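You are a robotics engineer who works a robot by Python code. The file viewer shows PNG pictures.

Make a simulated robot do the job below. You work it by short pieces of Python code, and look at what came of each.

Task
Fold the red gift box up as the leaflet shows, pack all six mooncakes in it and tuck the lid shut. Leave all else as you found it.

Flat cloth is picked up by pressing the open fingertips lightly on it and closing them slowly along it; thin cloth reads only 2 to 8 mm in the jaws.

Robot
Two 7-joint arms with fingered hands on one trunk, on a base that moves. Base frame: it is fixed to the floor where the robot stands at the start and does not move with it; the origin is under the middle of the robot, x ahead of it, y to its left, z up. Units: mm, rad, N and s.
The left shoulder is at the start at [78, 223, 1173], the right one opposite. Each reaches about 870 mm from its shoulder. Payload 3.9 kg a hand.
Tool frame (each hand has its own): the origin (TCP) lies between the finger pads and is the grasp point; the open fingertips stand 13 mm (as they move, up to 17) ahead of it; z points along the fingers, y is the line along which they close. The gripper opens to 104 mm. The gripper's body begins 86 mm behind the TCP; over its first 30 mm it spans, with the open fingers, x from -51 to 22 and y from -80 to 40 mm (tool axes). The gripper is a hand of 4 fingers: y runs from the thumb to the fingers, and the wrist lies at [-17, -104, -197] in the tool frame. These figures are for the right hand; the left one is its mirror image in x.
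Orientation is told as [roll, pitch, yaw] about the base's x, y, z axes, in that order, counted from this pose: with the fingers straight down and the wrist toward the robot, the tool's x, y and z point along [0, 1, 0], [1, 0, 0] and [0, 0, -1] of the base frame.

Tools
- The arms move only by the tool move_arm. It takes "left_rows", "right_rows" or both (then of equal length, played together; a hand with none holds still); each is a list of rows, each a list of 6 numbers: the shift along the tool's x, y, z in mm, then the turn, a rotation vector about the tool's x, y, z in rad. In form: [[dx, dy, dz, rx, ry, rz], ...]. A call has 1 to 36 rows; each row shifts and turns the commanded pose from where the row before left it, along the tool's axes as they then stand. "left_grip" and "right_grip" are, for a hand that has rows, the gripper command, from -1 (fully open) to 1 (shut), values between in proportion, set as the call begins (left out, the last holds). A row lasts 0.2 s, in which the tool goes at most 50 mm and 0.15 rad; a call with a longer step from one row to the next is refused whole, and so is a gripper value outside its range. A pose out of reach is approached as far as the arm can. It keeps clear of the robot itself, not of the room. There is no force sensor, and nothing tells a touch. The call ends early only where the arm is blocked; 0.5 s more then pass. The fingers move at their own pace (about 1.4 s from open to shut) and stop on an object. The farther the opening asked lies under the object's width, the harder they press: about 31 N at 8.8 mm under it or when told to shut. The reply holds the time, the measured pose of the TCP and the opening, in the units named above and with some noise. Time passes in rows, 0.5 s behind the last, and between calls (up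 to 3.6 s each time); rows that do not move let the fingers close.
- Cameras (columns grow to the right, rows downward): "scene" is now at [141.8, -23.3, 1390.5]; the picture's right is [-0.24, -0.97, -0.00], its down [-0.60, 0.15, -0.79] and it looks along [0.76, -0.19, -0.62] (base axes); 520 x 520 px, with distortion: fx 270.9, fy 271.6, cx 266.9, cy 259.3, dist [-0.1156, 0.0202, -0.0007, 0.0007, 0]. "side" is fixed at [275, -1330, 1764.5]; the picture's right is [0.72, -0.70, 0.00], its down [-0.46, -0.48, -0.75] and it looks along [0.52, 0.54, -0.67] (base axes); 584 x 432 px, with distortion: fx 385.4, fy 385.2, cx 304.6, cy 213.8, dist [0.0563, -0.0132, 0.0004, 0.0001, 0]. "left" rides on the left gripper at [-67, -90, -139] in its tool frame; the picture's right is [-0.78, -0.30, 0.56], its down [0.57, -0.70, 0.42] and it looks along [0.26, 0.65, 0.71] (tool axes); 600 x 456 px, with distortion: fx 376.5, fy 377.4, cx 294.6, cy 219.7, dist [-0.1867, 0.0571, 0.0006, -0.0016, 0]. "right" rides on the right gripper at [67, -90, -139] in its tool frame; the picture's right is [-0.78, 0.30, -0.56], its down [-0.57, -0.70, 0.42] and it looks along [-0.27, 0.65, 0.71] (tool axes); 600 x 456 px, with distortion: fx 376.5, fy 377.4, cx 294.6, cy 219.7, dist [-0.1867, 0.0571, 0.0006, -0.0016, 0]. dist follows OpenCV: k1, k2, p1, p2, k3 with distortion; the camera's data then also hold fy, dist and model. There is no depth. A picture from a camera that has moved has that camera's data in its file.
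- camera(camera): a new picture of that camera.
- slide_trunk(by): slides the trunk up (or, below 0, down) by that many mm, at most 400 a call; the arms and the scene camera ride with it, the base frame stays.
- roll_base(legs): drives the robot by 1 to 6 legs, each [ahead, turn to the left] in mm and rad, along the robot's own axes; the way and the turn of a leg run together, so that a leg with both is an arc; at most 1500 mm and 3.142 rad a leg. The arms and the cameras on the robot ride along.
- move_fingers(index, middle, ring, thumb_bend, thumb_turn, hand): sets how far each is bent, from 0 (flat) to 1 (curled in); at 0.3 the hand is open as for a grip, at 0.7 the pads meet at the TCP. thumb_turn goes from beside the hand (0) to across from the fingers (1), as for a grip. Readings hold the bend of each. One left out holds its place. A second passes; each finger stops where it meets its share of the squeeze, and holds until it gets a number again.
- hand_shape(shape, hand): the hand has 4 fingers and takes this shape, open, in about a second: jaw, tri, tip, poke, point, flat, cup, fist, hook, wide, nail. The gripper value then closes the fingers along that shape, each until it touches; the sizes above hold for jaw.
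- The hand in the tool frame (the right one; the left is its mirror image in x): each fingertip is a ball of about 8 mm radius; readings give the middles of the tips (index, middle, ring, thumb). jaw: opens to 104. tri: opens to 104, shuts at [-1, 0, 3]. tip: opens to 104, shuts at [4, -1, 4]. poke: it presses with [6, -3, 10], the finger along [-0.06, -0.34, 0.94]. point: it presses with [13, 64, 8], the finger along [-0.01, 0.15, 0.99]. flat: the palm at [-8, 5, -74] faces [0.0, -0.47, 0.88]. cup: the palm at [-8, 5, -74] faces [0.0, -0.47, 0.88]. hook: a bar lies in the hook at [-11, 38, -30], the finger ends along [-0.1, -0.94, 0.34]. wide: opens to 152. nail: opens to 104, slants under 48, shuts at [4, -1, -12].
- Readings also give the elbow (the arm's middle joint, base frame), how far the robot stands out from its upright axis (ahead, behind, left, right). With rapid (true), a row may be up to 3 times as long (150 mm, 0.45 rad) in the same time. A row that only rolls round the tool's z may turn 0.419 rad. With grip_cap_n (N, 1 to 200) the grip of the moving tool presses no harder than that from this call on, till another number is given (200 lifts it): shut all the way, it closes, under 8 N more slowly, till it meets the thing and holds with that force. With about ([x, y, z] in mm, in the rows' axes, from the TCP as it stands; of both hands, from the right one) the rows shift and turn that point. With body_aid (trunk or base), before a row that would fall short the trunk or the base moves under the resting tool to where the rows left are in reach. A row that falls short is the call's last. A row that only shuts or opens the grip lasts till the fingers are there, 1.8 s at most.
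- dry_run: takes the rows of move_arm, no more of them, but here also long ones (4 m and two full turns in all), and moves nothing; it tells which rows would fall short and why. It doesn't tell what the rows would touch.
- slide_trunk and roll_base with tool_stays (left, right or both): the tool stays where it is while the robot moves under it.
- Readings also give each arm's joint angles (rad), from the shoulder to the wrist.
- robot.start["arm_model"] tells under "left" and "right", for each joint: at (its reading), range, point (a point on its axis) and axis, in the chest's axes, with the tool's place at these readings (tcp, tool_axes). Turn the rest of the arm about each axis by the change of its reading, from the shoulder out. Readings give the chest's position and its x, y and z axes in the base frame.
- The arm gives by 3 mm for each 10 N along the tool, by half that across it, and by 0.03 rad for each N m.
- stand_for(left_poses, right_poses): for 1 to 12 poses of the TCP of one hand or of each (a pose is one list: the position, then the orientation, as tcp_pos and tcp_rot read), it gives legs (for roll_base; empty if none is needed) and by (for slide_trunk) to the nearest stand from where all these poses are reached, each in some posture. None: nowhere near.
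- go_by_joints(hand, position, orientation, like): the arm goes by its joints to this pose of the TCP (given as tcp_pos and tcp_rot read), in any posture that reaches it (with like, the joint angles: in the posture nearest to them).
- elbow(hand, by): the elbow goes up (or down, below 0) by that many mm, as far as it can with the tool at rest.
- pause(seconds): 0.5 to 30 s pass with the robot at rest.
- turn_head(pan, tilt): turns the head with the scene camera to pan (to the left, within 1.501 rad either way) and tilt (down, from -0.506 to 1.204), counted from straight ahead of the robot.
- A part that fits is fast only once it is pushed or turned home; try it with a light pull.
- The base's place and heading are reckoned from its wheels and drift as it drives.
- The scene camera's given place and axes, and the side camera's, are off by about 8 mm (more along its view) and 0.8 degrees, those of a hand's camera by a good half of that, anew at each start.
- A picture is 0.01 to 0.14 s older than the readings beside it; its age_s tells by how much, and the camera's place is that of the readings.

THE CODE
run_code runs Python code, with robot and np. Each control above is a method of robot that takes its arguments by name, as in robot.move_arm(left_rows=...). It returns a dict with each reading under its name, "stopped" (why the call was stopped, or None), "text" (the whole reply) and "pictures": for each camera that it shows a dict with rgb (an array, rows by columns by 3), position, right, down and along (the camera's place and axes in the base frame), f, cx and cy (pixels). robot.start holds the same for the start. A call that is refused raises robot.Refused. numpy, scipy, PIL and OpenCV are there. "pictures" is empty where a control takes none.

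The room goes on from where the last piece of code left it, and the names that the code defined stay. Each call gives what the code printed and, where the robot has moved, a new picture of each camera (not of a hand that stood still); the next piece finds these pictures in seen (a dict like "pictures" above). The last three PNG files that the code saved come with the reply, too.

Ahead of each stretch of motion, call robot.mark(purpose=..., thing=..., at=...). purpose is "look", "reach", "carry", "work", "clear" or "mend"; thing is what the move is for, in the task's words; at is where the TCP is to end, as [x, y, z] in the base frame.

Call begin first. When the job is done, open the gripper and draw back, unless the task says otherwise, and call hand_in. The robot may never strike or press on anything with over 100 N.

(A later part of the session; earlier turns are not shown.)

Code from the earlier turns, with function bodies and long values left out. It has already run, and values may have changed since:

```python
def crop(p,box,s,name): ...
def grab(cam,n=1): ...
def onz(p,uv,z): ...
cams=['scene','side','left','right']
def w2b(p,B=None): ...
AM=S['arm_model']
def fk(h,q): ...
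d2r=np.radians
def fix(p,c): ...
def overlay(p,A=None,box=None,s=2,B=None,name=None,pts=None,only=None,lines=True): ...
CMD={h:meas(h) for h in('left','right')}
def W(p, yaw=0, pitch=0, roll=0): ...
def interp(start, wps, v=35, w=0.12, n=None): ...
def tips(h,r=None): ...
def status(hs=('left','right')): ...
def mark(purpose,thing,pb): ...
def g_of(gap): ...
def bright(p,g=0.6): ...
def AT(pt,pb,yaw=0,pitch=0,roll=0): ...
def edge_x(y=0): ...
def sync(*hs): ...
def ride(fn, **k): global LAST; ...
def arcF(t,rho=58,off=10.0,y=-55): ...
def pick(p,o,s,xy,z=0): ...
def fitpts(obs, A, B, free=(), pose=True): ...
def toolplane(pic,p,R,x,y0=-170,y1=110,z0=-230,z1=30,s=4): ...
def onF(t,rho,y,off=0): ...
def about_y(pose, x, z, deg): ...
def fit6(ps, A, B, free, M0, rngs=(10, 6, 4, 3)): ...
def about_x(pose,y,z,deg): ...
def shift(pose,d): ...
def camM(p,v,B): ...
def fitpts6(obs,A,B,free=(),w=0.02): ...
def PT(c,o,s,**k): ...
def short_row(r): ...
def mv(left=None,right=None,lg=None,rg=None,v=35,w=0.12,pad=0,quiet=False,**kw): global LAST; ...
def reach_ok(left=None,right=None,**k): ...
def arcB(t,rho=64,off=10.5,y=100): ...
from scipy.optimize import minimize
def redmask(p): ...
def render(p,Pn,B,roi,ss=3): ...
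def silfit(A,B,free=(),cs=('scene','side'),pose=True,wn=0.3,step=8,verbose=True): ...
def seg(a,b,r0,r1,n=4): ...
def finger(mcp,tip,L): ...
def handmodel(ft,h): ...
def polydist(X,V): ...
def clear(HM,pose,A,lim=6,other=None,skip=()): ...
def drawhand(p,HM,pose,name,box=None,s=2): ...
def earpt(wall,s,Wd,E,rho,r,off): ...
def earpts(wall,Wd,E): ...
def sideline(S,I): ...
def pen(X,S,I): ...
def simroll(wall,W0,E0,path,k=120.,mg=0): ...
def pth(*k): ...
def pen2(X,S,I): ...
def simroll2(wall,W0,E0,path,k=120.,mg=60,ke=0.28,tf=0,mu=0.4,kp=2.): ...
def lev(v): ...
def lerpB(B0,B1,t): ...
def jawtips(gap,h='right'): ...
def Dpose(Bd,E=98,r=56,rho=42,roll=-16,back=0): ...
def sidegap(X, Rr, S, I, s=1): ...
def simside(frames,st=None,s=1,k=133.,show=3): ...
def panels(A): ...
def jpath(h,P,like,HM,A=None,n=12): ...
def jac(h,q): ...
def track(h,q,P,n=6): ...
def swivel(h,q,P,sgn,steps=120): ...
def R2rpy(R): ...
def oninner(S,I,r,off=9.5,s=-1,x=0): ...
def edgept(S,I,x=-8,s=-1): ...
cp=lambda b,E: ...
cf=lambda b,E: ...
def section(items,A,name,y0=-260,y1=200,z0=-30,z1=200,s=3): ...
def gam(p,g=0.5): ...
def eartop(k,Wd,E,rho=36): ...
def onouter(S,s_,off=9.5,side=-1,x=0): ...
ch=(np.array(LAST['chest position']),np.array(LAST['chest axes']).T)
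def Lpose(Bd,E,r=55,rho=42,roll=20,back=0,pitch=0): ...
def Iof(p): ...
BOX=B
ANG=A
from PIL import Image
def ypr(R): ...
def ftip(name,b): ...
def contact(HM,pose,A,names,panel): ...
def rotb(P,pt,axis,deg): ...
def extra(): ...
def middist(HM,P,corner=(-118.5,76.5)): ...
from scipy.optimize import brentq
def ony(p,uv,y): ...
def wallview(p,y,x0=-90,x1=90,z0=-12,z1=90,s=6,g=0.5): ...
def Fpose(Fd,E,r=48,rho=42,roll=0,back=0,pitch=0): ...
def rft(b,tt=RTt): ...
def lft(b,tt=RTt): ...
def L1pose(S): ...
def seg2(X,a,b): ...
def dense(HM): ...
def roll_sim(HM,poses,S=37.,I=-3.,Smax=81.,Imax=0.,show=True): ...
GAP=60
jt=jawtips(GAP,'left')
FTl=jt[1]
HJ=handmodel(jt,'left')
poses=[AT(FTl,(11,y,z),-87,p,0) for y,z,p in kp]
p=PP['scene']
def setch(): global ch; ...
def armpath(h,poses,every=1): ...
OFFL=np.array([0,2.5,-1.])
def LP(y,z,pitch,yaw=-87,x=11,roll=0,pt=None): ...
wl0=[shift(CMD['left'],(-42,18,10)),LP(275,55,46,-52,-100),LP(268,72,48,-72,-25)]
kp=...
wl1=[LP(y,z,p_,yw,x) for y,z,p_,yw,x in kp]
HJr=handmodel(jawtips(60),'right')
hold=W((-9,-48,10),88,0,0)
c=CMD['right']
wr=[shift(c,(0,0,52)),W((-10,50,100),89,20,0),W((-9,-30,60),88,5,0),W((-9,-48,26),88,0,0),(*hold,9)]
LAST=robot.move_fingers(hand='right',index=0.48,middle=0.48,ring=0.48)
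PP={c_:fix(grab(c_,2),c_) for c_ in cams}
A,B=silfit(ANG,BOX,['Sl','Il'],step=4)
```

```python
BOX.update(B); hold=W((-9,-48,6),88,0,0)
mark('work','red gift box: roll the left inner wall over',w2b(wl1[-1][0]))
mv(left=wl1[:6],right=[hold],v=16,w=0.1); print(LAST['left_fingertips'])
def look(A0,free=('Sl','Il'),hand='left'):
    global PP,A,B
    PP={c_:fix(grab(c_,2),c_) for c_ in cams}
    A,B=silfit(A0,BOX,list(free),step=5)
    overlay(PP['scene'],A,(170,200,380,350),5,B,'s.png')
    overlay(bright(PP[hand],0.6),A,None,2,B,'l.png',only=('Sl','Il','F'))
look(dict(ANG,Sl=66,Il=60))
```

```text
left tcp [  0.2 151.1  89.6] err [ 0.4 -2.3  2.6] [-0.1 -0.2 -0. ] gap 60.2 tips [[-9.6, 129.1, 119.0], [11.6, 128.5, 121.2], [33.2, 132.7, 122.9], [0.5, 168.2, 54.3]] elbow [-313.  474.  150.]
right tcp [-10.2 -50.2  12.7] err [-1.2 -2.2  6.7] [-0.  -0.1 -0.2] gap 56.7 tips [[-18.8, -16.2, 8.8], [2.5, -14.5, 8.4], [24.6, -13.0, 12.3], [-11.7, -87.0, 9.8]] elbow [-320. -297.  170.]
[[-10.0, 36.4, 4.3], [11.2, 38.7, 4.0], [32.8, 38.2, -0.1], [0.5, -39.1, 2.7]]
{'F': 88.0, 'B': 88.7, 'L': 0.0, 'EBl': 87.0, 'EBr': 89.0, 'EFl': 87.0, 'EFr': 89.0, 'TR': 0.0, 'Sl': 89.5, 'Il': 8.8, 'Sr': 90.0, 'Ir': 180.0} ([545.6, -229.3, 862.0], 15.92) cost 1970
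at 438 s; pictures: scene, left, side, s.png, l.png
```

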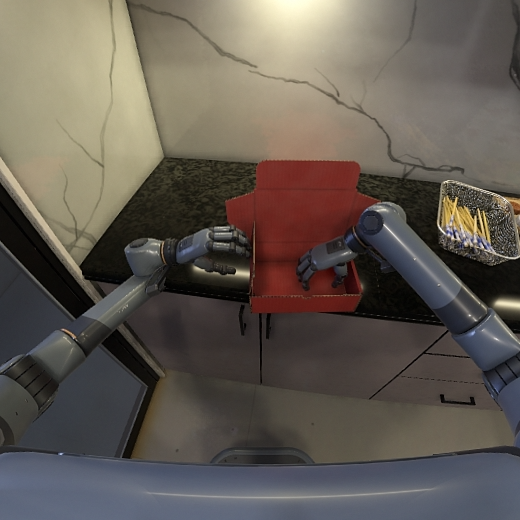

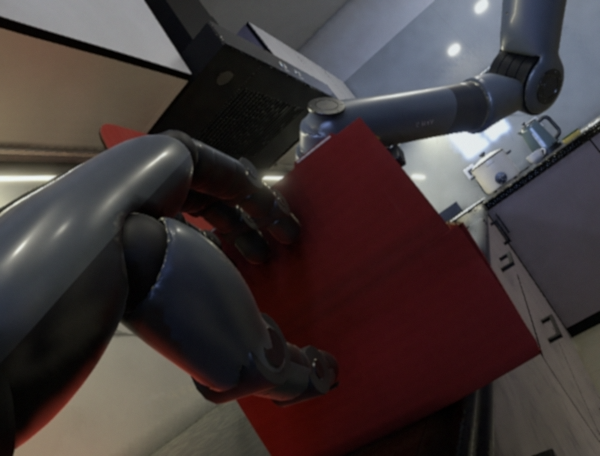

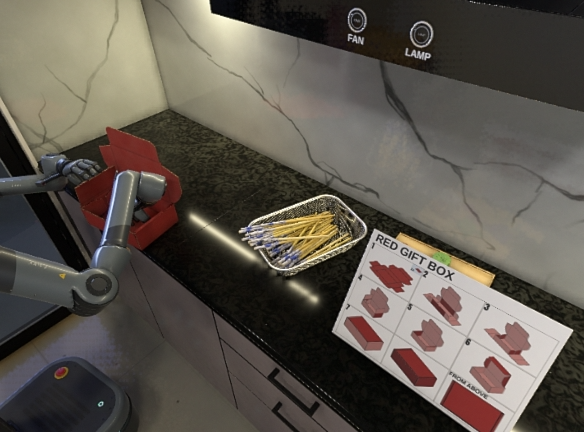

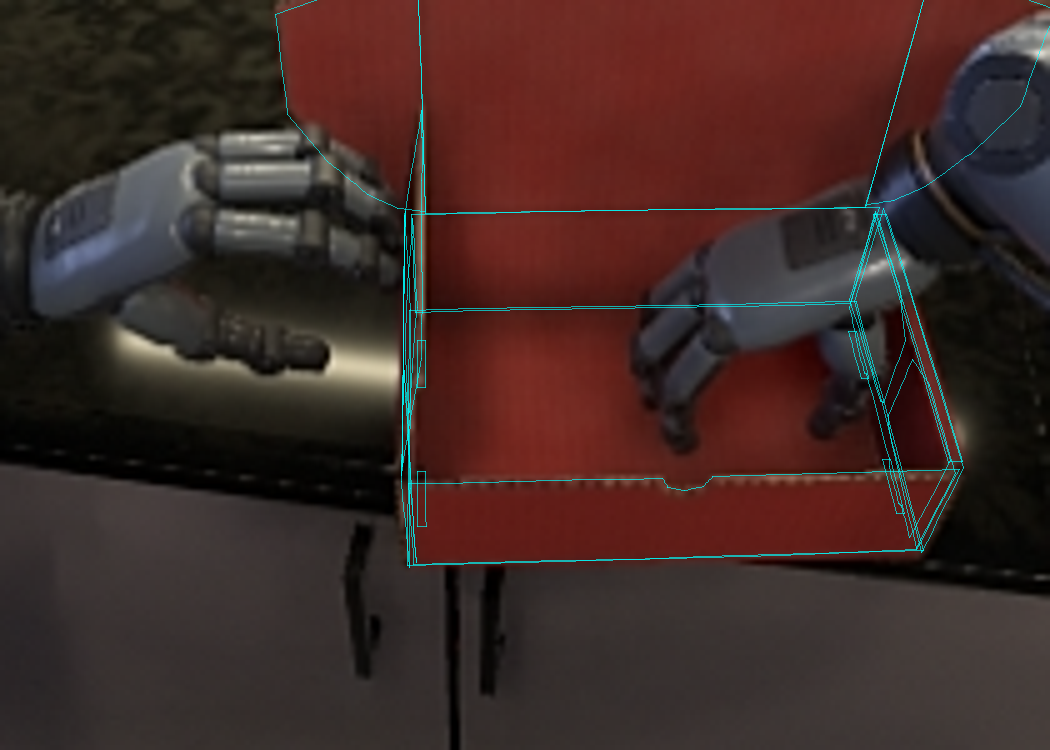

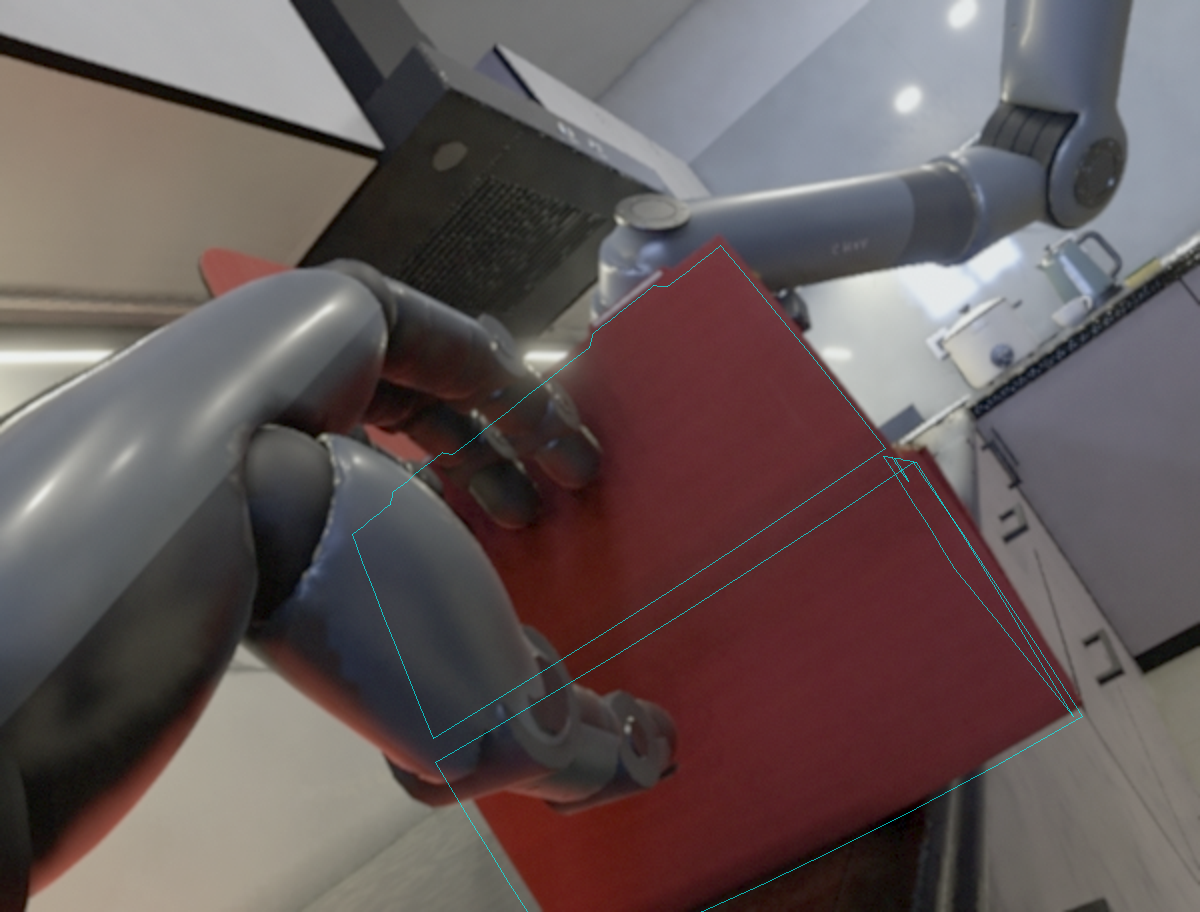

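```python
BOX.update(dict(c=np.array([545.0,-228.8,862.]),th=d2r(15.5)))
ft=np.array(LAST['left_fingertips']); FT2=ft[:2].mean(0); FT2[0]=11; TT2=ft[3]; HJ=handmodel(ft,'left'); OFFL=np.array([0,2.3,-2.])
def rollpose(I,r,ty=133,F=None,T=None,pmax=60):
    F=FT2 if F is None else F; T=TT2 if T is None else T
    q=oninner(90,I,r,9.5,1,11); g=lambda p_:w2b(AT(F,q,-90,p_,0)[0]+AT(F,q,-90,p_,0)[1]@T)[1]-ty
    p_=pmax if g(pmax)>0 else brentq(g,0,pmax)
    return AT(F,q+OFFL,-90,p_,0),p_
wl=[]
for I,r in ((22,47),(36,49),(50,50),(62,50),(75,51),(88,53),(100,55)):
    P,p_=rollpose(I,r); wl.append(P); print(I,round(p_,1),w2b(P[0]+P[1]@FT2).round(),w2b(P[0]+P[1]@TT2).round(),clear(HJ,shift(P,-OFFL),dict(ANG,Sl=90,Il=I),lim=4))
assert reach_ok(left=wl)
mv(left=wl,v=13,w=0.09); status(['right']); print(LAST['left_fingertips'])
look(dict(ANG,Sl=90,Il=100),('Il',),'left')
overlay(bright(PP['right'],0.6),A,(200,0,560,220),3,B,'r.png',only=('Sl','Il','EFl','EBl'))
```

```text
22 60 [ 11. 116. 124.] [  1. 156.  58.] middletip/Il 1, indextip/Il 1
36 60 [ 11. 103. 122.] [  0. 143.  56.] indextip/Il 1, middletip/Il 1
50 56.0 [ 11.  91. 116.] [  0. 135.  53.] thumbtip/Sl 1, indextip/Il 1, middletip/Il 1, thumbtip/EBl 2, thumbtip/EFl 2
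62 48.2 [ 11.  83. 108.] [  1. 135.  52.] indextip/Il 0, thumbtip/Sl 0, middletip/Il 2, thumbtip/EBl 2, thumbtip/EFl 2
75 39.7 [11. 75. 98.] [  1. 135.  50.] indextip/Il 0, thumbtip/Sl 0, thumbtip/EBl 2, middletip/Il 2, thumbtip/EFl 2
88 31.2 [11. 69. 86.] [  0. 135.  48.] indextip/Il 0, thumbtip/Sl 0, thumbtip/EBl 2, middletip/Il 2, thumbtip/EFl 2
100 25.2 [11. 65. 74.] [  0. 135.  43.] indextip/Il 0, thumbtip/Sl 1, thumbtip/EBl 1, middletip/Il 2, thumbtip/EFl 2
left tcp [-1.4 97.8 63.6] err [-1.4 -3.3  1.6] [-0.1 -0.3  0.1] gap 61.0 tips [[-11.1, 61.7, 76.4], [9.8, 61.2, 76.7], [31.4, 63.4, 80.2], [-0.9, 132.0, 44.4]] elbow [-251.  491.  221.]
right tcp [-10.7 -49.3  12.5] err [-1.2 -1.7  6.5] [-0.1 -0.1 -0.3] gap 57.6 tips [[-18.7, -13.7, 8.4], [1.2, -12.6, 9.7], [24.3, -12.3, 12.1], [-11.0, -88.0, 10.2]] elbow [-321. -293.  174.]
[[-9.7, 38.1, 3.9], [11.2, 38.7, 4.0], [32.8, 38.2, -0.1], [0.5, -39.1, 2.7]]
{'F': 88.0, 'B': 88.7, 'L': 0.0, 'EBl': 87.0, 'EBr': 89.0, 'EFl': 87.0, 'EFr': 89.0, 'TR': 0.0, 'Sl': 90.0, 'Il': 101.4, 'Sr': 90.0, 'Ir': 180.0} ([545.3, -229.1, 862.0], 15.59) cost 2210
at 441 s; pictures: scene, left, side, s.png, l.png, r.png
```

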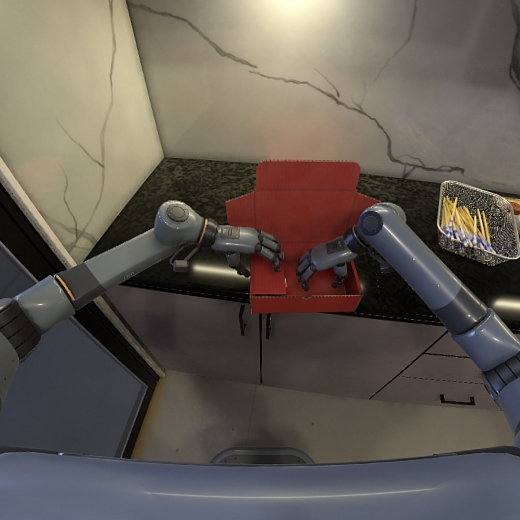

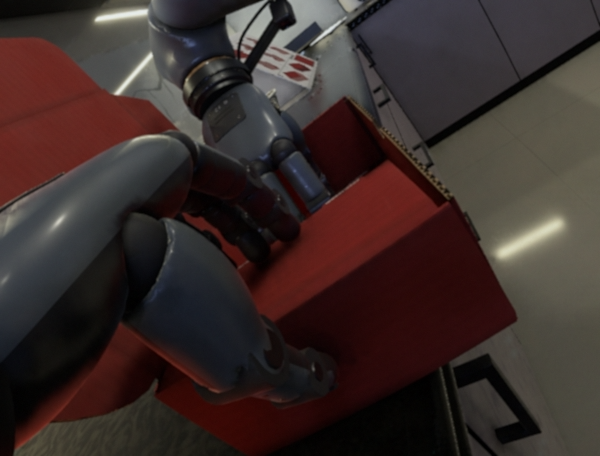

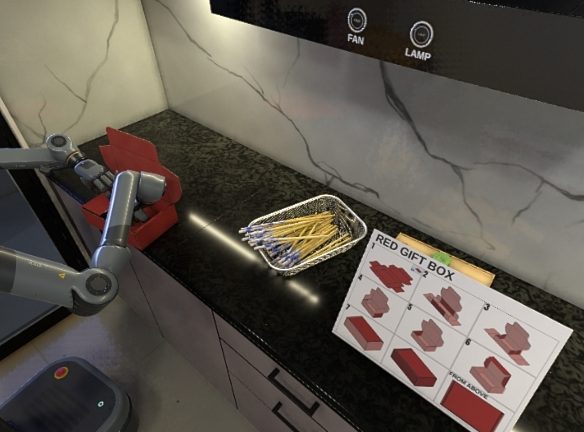

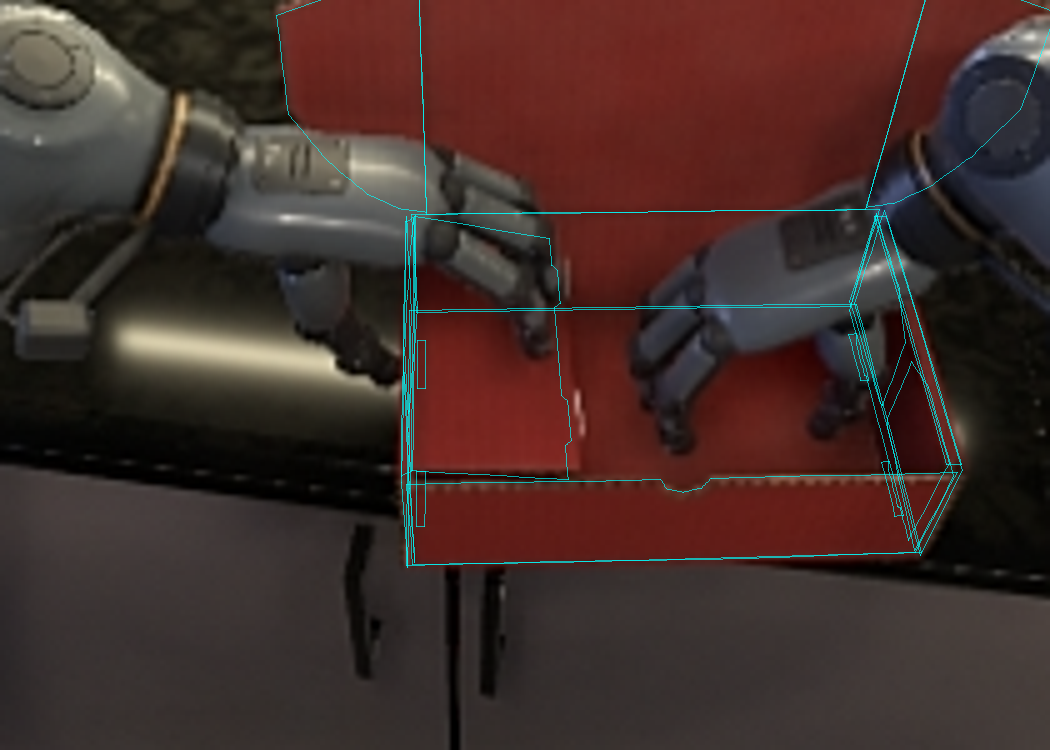

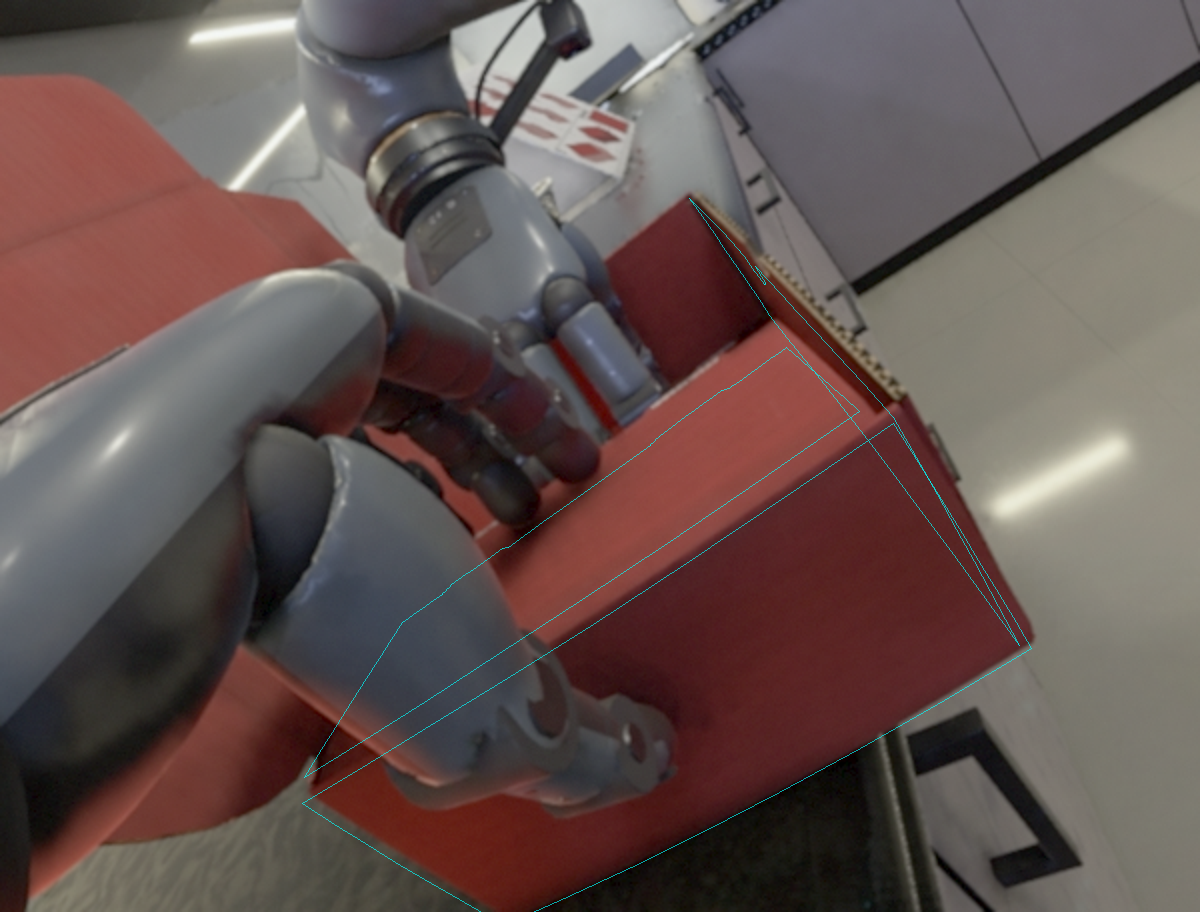

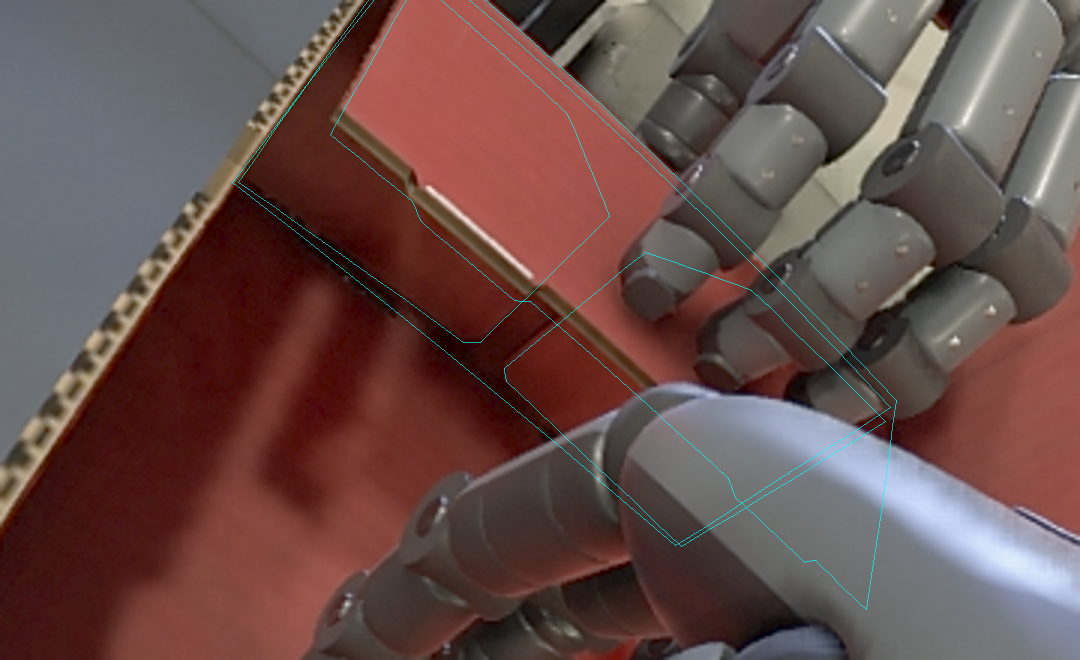

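```python
def thumbpose(z,pitch,y=132.3,x=0.5): return AT(TT2,np.array([x,y,z])+[1.2,3.2,-1.6],-90,pitch,0)
LAST=robot.move_fingers(hand='left',index=0.56,middle=0.56,ring=0.56); status(['left'])
mv(left=[thumbpose(48,16),thumbpose(50,7),thumbpose(49,0)],v=10,w=0.09); print(LAST['left_fingertips'],[np.round(Iof(t*[1,-1,1])) for t in tips('left')[:3]])
tp=tips('left'); assert max(Iof(t*[1,-1,1])[1] for t in tp[:2])<64
LAST=robot.move_fingers(hand='left',index=0.66,middle=0.66,ring=0.66); status(['left'])
mv(left=[thumbpose(45,-4),thumbpose(41,-8)],v=8,w=0.08); status(['right']); print(LAST['left_fingertips'],[np.round(Iof(t*[1,-1,1])) for t in tips('left')[:3]])
PP={c_:fix(grab(c_,2),c_) for c_ in cams}
I_=Iof(tips('left')[1]*[1,-1,1])[0]
overlay(bright(PP['right'],0.55),dict(ANG,Sl=90,Il=I_),(200,0,560,220),3,BOX,'r.png',only=('Il',))
overlay(PP['scene'],dict(ANG,Sl=90,Il=I_),(200,200,380,330),6,BOX,'s.png',lines=False)
```

```text
left tcp [-1.4 97.6 63.7] err [-1.4 -3.5  1.7] [-0.1 -0.2  0. ] gap 44.4 tips [[-9.2, 79.3, 69.3], [9.6, 71.4, 72.4], [30.5, 74.0, 74.4], [-1.5, 132.2, 43.0]] elbow [-251.  491.  221.]
left tcp [ 0.1 93.4 54.3] err [-1.1 -3.   4.2] [-0.4 -0.3 -0. ] gap 52.4 tips [[-8.3, 65.8, 50.3], [11.6, 69.1, 50.5], [31.9, 67.5, 54.0], [-0.7, 133.2, 49.8]] elbow [-195.  462.  292.]
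[[-8.3, 27.6, 4.2], [11.5, 24.2, 4.0], [31.9, 25.9, 0.6], [-0.8, -39.9, 4.2]] [array([123.,  56.]), array([125.,  52.]), array([121.,  53.])]
left tcp [-0.  93.  53.8] err [-1.2 -3.4  3.7] [-0.2 -0.3  0. ] gap 39.3 tips [[-7.6, 79.0, 48.4], [11.5, 74.1, 47.1], [30.9, 78.4, 52.8], [0.3, 132.7, 51.2]] elbow [-195.  461.  290.]
left tcp [ 1.1 93.6 40.4] err [-0.1 -2.8  3.8] [ 0.1 -0.4  0. ] gap 35.6 tips [[-6.9, 83.1, 35.3], [11.3, 81.6, 32.5], [32.0, 79.3, 37.4], [0.4, 133.1, 42.5]] elbow [-182.  444.  301.]
right tcp [-10.8 -49.4  12.5] err [-1.4 -1.7  6.5] [-0.1 -0.1 -0.3] gap 57.9 tips [[-19.3, -13.0, 8.8], [1.1, -12.7, 9.7], [24.2, -12.4, 12.1], [-11.1, -87.1, 8.9]] elbow [-320. -295.  174.]
[[-8.0, 11.1, 3.5], [10.2, 13.0, 6.2], [30.9, 14.6, 1.2], [-0.6, -39.4, 3.4]] [array([148.,  50.]), array([149.,  53.]), array([143.,  51.])]
at 445 s; pictures: scene, left, side, r.png, s.png
```

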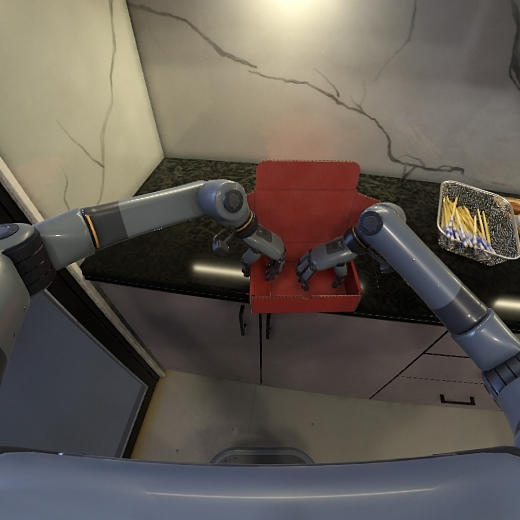

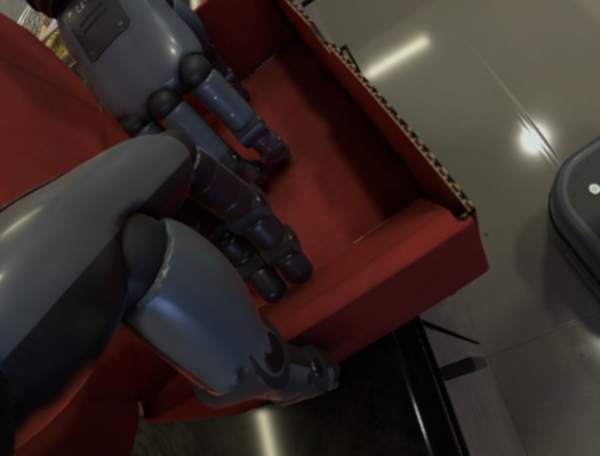

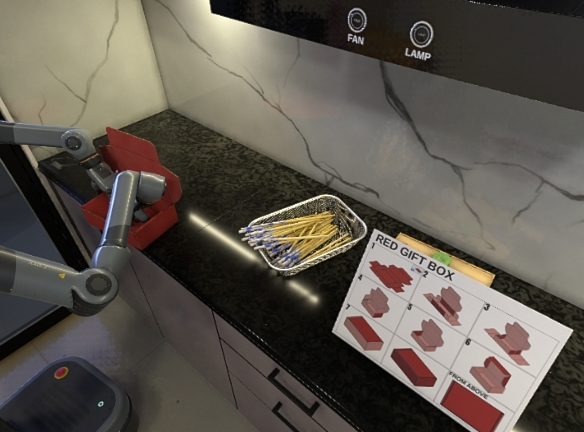

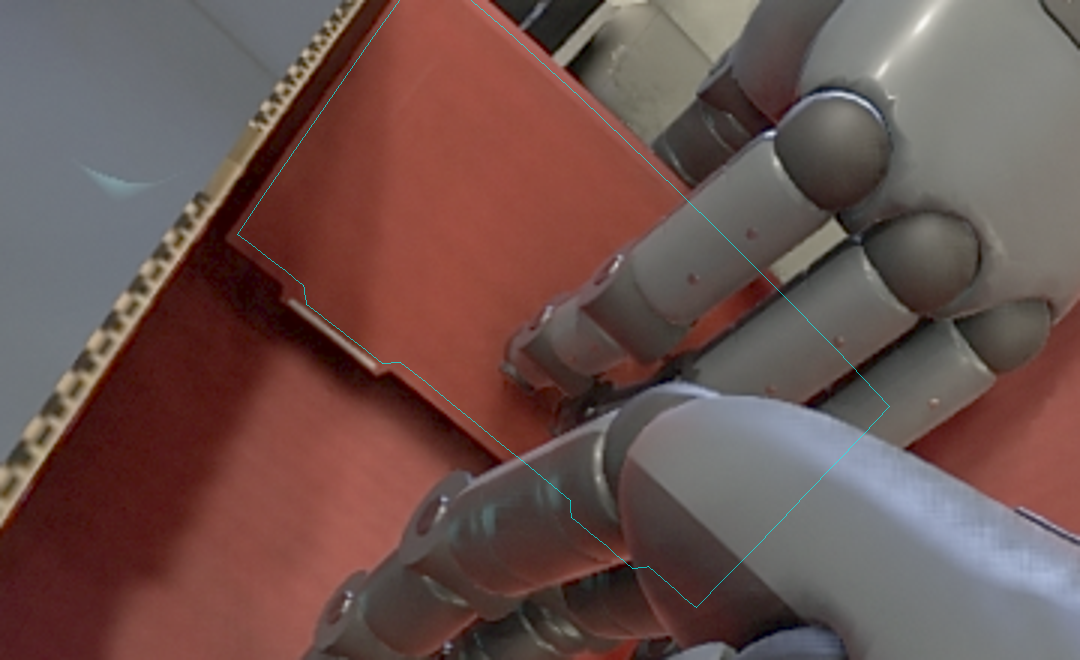

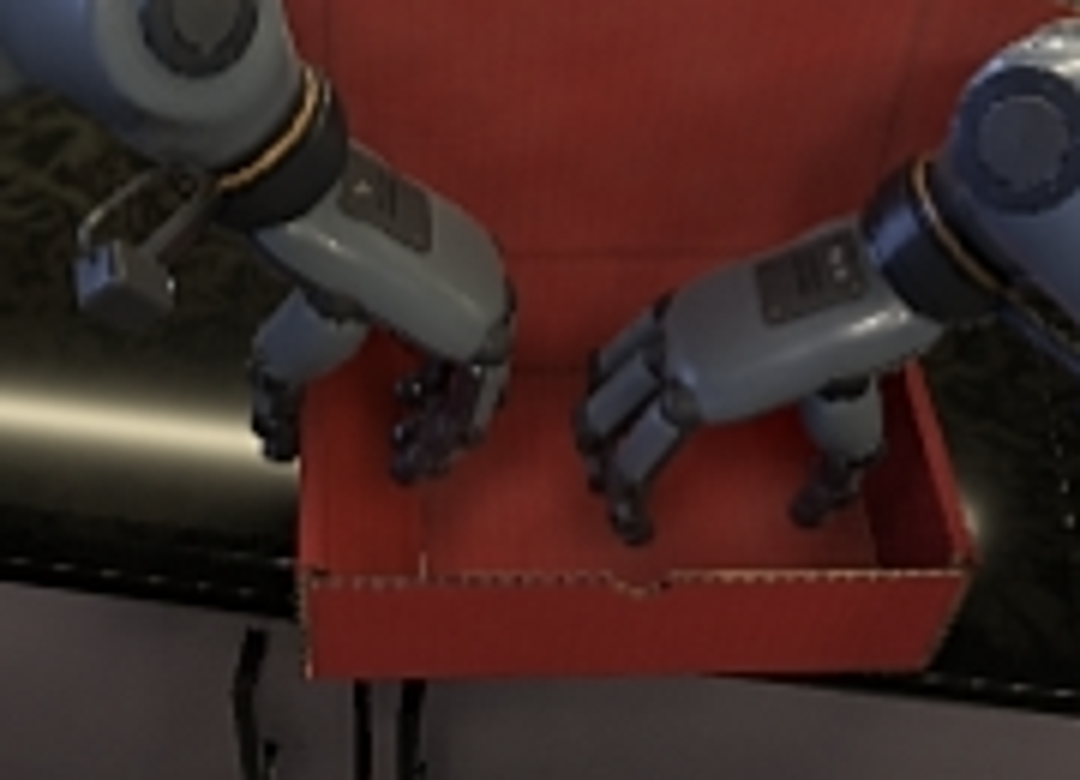

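```python
LAST=robot.move_fingers(hand='left',index=0.75,middle=0.75,ring=0.75); status(['left'])
mv(left=[thumbpose(33,-10,132.5)],v=6,w=0.08); print(LAST['left_fingertips'],[np.round(Iof(t*[1,-1,1])) for t in tips('left')[:3]])
LAST=robot.move_fingers(hand='left',index=0.88,middle=0.88,ring=0.88); status(); print(LAST['left_bend'],LAST['left_fingertips'],[np.round(Iof(t*[1,-1,1])) for t in tips('left')[:3]])
PP={c_:fix(grab(c_,3),c_) for c_ in cams}
def wallviewL(p,y=116,**k): return wallview(p,y,**k).transpose(Image.FLIP_LEFT_RIGHT)
wallviewL(PP['right'],g=0.5).save('r.png')
overlay(PP['scene'],ANG,(200,200,380,330),6,BOX,'s.png',lines=False)
```

```text
left tcp [ 0.7 94.6 39.8] err [-0.5 -1.9  3.2] [-0.  -0.3  0. ] gap 19.2 tips [[-5.8, 100.5, 45.5], [11.5, 93.0, 39.5], [29.5, 95.9, 47.8], [0.5, 133.6, 43.1]] elbow [-183.  442.  300.]
left tcp [ 1.1 95.4 33.7] err [-0.1 -1.4  6.4] [-0.1 -0.5 -0.1] gap 32.5 tips [[-5.8, 88.7, 31.0], [11.5, 96.0, 34.0], [29.9, 96.4, 41.8], [0.8, 134.1, 38.8]] elbow [-180.  436.  303.]
[[-6.9, 7.0, 1.5], [10.4, -0.7, -0.1], [28.8, -2.4, -7.6], [-0.3, -39.0, 1.5]] [array([156.,  50.]), array([163.,  43.]), array([161.,  36.])]
left tcp [ 0.8 92.  34.1] err [-0.4 -4.7  6.8] [-1.1 -0.8 -0.6] gap 22.7 tips [[-4.5, 97.6, 42.1], [11.6, 96.2, 39.7], [29.4, 102.2, 59.6], [-0.3, 134.2, 38.0]] elbow [-180.  437.  302.]
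right tcp [-12.4 -49.8  14.7] err [-2.9 -2.1  8.7] [ 0.  -0.1 -0.2] gap 57.9 tips [[-20.9, -13.4, 11.1], [-0.6, -13.1, 12.0], [22.6, -12.7, 14.4], [-12.6, -86.2, 10.7]] elbow [-318. -295.  171.]
[0.77, 0.76, 0.82, 0.57, 0.98] [[-5.3, -6.7, -7.1], [10.8, -5.1, -4.8], [28.7, -14.2, -23.4], [-1.5, -42.3, 2.6]] [array([162.,  36.]), array([161.,  38.]), array([159.,  18.])]
at 448 s; pictures: scene, left, side, r.png, s.png
```

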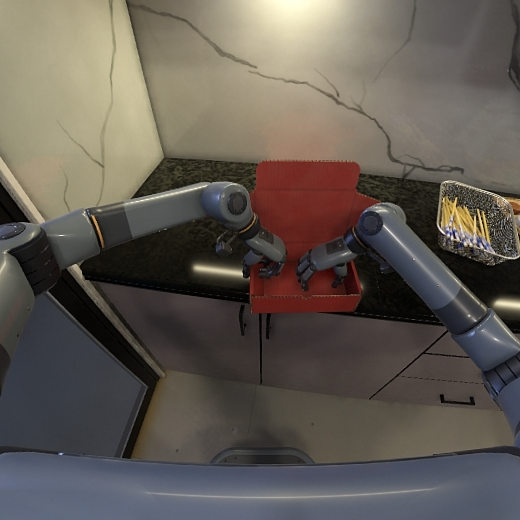

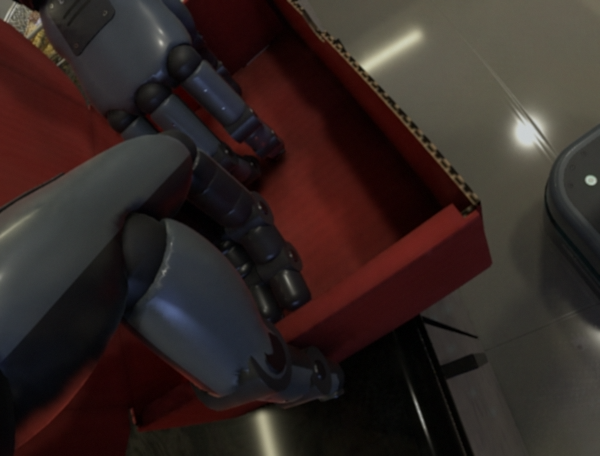

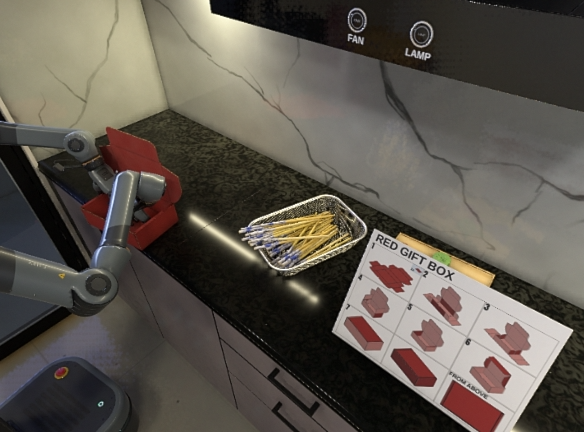

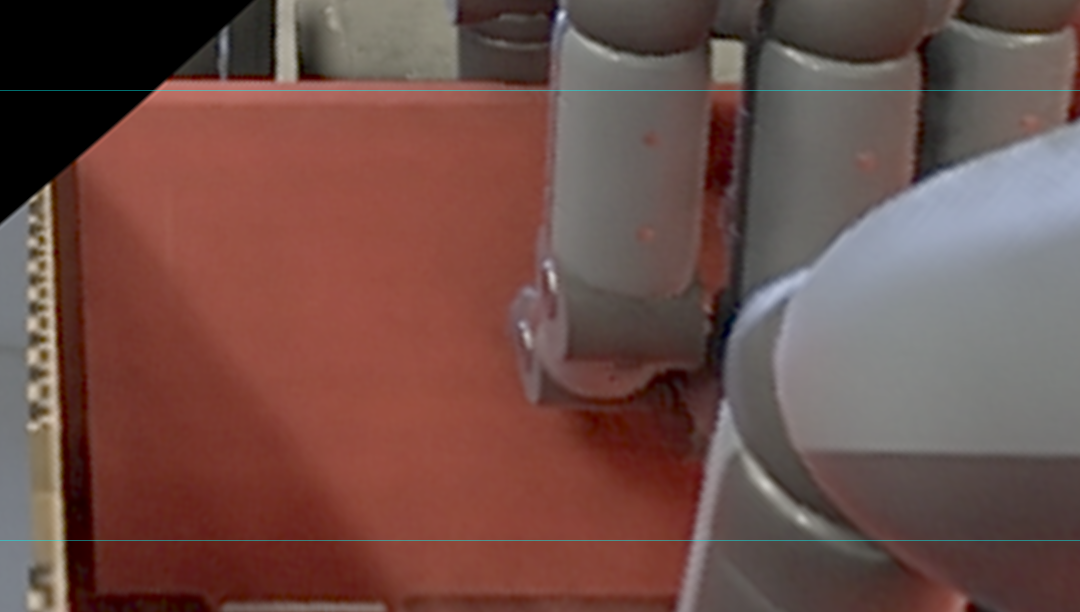

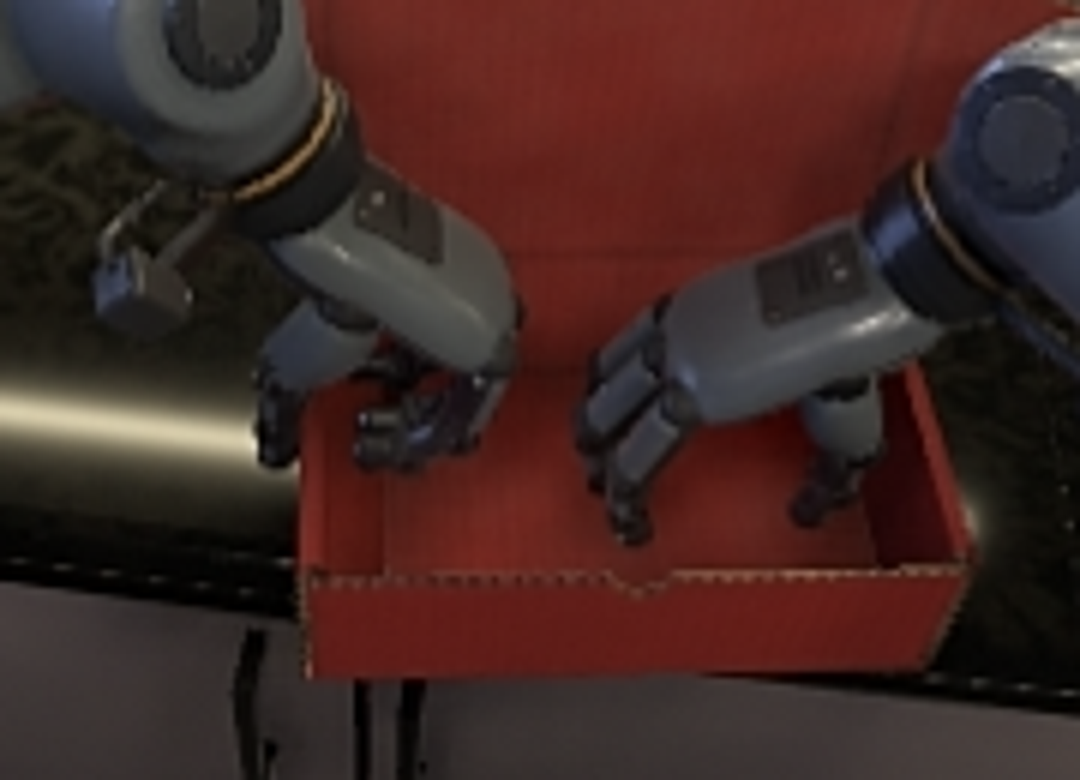

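```python
print(AM['left']['range'], LAST['left_joint angles'])
for pitch in (-15,-25,-35):
    for gap,I in ((26,162),(9,180)):
        jt=jawtips(gap,'left'); jt[:,2]-=2.5; H=handmodel(jt,'left')
        q=oninner(90,I,55,9.5,1,11); P=AT(jt[1],q,-90,pitch,0)
        print(pitch,gap,'tcp',w2b(P[0]).round(),'tips',w2b(P[0]+jt@P[1].T).round().tolist(),clear(H,P,dict(ANG,Sl=90,Il=I),lim=6,skip=('EBl','EFl')))
    _=armpath('left',interp(CMD['left'],[P],30,0.1),10)
```

```text
[[-1.15192, 2.96706], [-0.40143, 2.56563], [-2.56563, 2.56563], [0.03491, 2.51327], [-2.86234, 2.86234], [-2.00713, 2.00713], [-3.00197, 3.00197]] [1.162, 0.723, -1.293, 1.333, -1.381, 1.002, 2.267]
-15 26 tcp [ -0. 110.  34.] tips [[-8.0, 92.0, 24.0], [11.0, 91.0, 24.0], [31.0, 90.0, 28.0], [-0.0, 132.0, 36.0]] thumb/Rl -0, thumbtip/Sl -0, thumb/Sl -0, indextip/Il 1, middletip/Il 1, ringtip/Il 3, thenar/Sl 4, thumb/Il 4, thenar/Rl 5
-15 9 tcp [ -0. 119.  23.] tips [[-7.0, 108.0, 17.0], [11.0, 108.0, 17.0], [30.0, 107.0, 21.0], [0.0, 133.0, 25.0]] thumbtip/Sl 0, thenar/Rl 1, indextip/Il 1, middletip/Il 1, thenar/Sl 1, thumb/Rl 2, ringtip/Il 2, thumb/Sl 2, thumbtip/Il 5
0 err 0.000 q [1.19, 0.74, -1.34, 1.33, -1.43, 1.05, 2.31] elbow [ 253.  146. 1172.] wrist [ 516.  -61. 1102.]
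-25 26 tcp [ -0. 108.  37.] tips [[-8.0, 91.0, 24.0], [11.0, 91.0, 24.0], [31.0, 90.0, 28.0], [-0.0, 129.0, 43.0]] thumb/Rl -7, thumb/Sl -7, thumbtip/Sl -3, thumb/Il -2, thumbtip/Rl -1, indextip/Il 1, middletip/Il 1, ringtip/Il 4, thumbtip/Il 4
-25 9 tcp [ -0. 118.  25.] tips [[-7.0, 108.0, 17.0], [11.0, 108.0, 17.0], [30.0, 106.0, 21.0], [-0.0, 131.0, 29.0]] thumb/Rl -6, thumb/Sl -6, thenar/Sl -5, thenar/Rl -4, thumbtip/Sl -2, thenar/Il -2, thumb/Il -1, indextip/Il 1, middletip/Il 1, ringtip/Il 3, thumbtip/Il 3
0 err 0.000 q [1.21, 0.7, -1.34, 1.31, -1.43, 1.05, 2.33] elbow [ 261.  137. 1172.] wrist [ 521.  -76. 1105.]
2 err 0.000 q [1.3, 0.65, -1.42, 1.27, -1.5, 1.16, 2.42] elbow [ 276.  120. 1189.] wrist [ 527.  -99. 1109.]
-35 26 tcp [ -0. 106.  40.] tips [[-8.0, 91.0, 24.0], [11.0, 91.0, 24.0], [31.0, 89.0, 27.0], [-0.0, 126.0, 50.0]] thumb/Rl -11, thumbtip/Rl -11, thumb/Sl -11, thumbtip/Sl -11, thumb/Il -6, thumbtip/Il -6, middletip/Il 1, indextip/Il 1, ringtip/Il 4
-35 9 tcp [  0. 116.  27.] tips [[-7.0, 108.0, 17.0], [11.0, 108.0, 17.0], [30.0, 106.0, 20.0], [0.0, 128.0, 33.0]] thumb/Sl -10, thumb/Rl -10, thumb/Il -10, thumbtip/Sl -5, thenar/Il -3, thenar/Rl -2, thenar/Sl -1, thumbtip/Il -0, indextip/Il 1, middletip/Il 1, ringtip/Il 3, middle/floor 5, middletip/floor 5
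0 err 0.000 q [1.22, 0.69, -1.35, 1.3, -1.43, 1.05, 2.34] elbow [ 263.  134. 1173.] wrist [ 522.  -79. 1106.]
4 err 0.000 q [1.38, 0.54, -1.49, 1.18, -1.55, 1.27, 2.49] elbow [ 296.   87. 1200.] wrist [ 537. -138. 1110.]
at 448 s; pictures: none, as the robot has not moved
```

```python
OFFL=np.array([0.5,2.5,-1.5])
P=W(np.array([0,119,25])+OFFL,-90,-16,0)
mv(left=[W(np.array([0,108,27])+OFFL,-90,-13,0),P],lg=1,v=8,pad=3); status(['right']); print(LAST['left_bend'],LAST['left_fingertips'],[np.round(Iof(t*[1,-1,1])) for t in tips('left')[:3]])
PP={c_:fix(grab(c_,3),c_) for c_ in cams}
wallviewL(PP['right'],g=0.5).save('r.png')
A,B=silfit(dict(ANG,Sl=90,Il=178),BOX,['B'],step=3)
overlay(PP['scene'],A,(200,200,380,330),6,B,'s.png',lines=False)
```

```text
left tcp [  0.2 112.   33.9] err [-0.3 -9.5 10.4] [-1.2 -0.7 -0.4] gap 6.8 tips [[-6.6, 111.4, 33.5], [10.4, 110.6, 30.7], [30.6, 104.9, 34.5], [0.9, 131.2, 37.1]] elbow [-177.  435.  316.]
right tcp [-12.3 -50.2  14.6] err [-2.8 -2.6  8.6] [ 0.1 -0.2 -0.2] gap 57.5 tips [[-21.0, -12.4, 10.3], [-0.5, -13.5, 11.9], [22.7, -13.1, 14.3], [-12.5, -86.7, 10.6]] elbow [-318. -295.  171.]
[0.73, 0.72, 0.71, 0.6, 1.0] [[-6.8, 0.7, 0.2], [10.1, 2.1, 2.8], [30.4, 6.6, -2.1], [0.6, -19.4, 1.8]] [array([185.,  39.]), array([184.,  42.]), array([175.,  39.])]
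{'F': 88.0, 'B': 88.2, 'L': 0.0, 'EBl': 87.0, 'EBr': 89.0, 'EFl': 87.0, 'EFr': 89.0, 'TR': 0.0, 'Sl': 90.0, 'Il': 178.0, 'Sr': 90.0, 'Ir': 180.0} ([544.1, -230.1, 862.0], 15.66) cost 2490
at 450 s; pictures: scene, left, side, r.png, s.png
```

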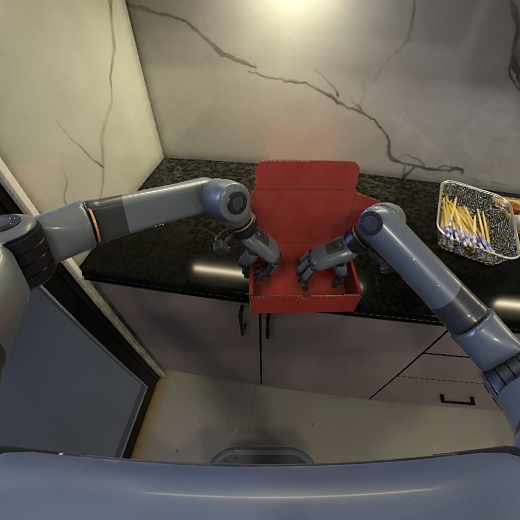

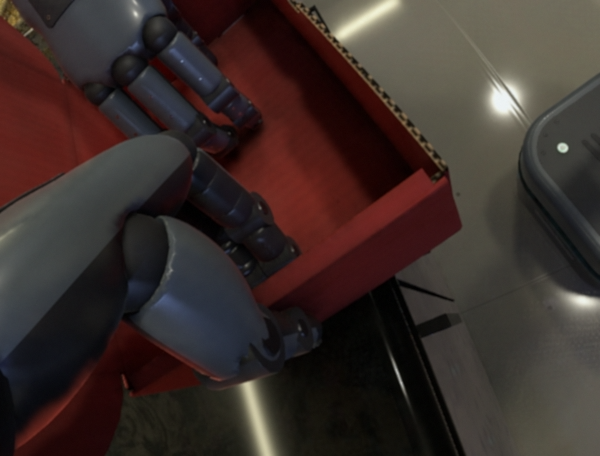

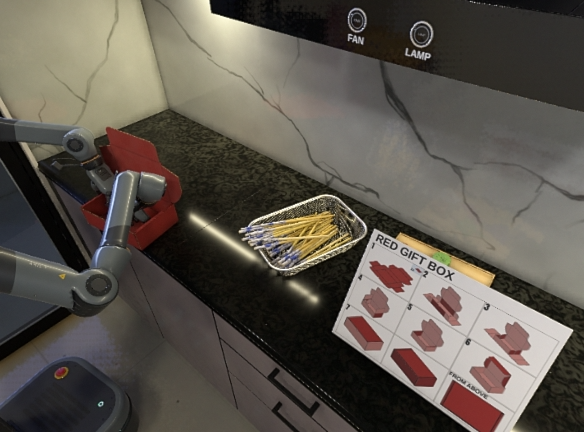

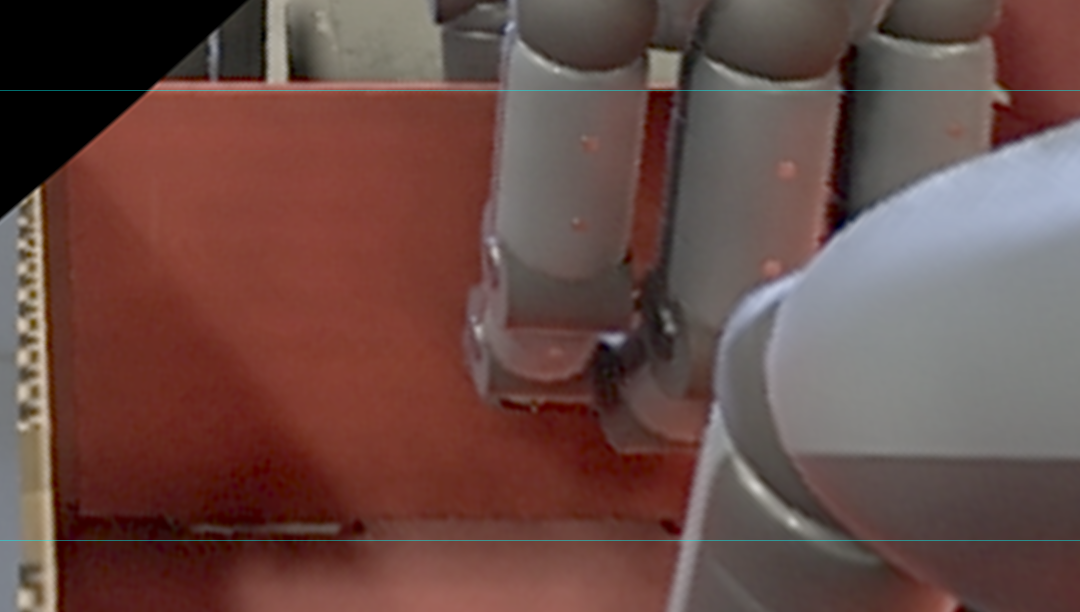

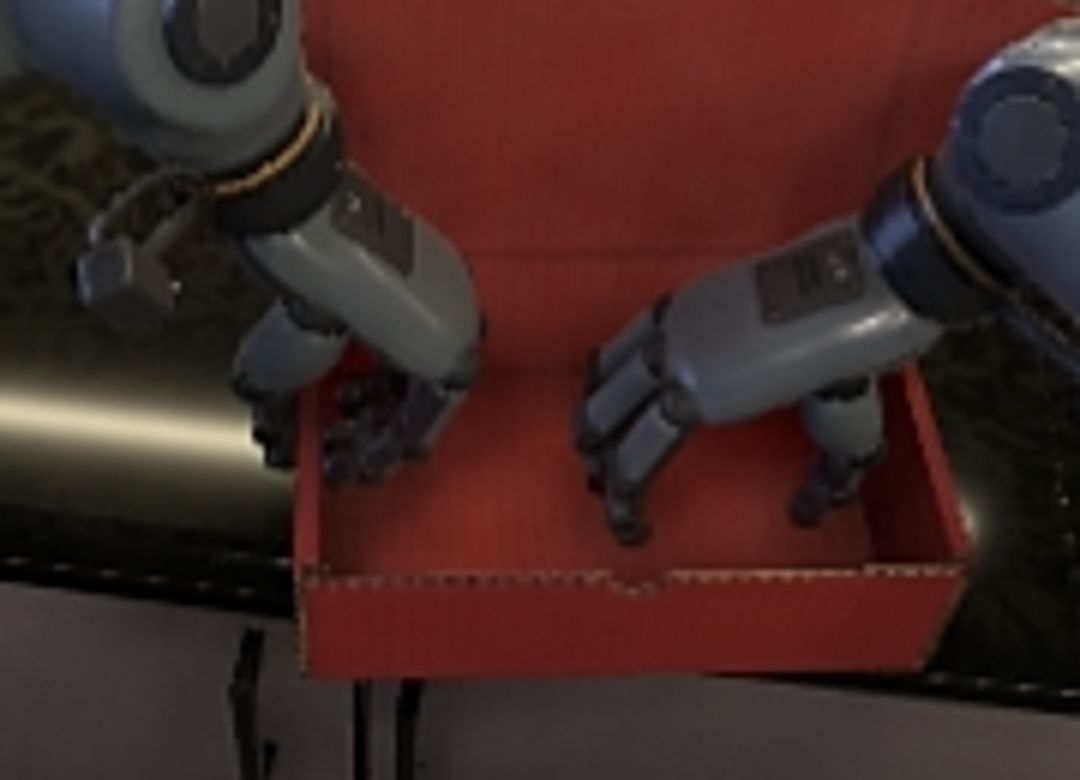

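```python
R0pic=PP['right']
crop(bright(PP['right'],0.45),(270,20,400,130),9,'r.png')
crop(bright(PP['left'],0.5),(380,130,480,230),8,'l.png')
print(edge_x(117),edge_x(0),edge_x(-124))
```

```text
-39.5664008635017 -58.72588563391678 -79.03166436495499
at 450 s; pictures: r.png, l.png
```

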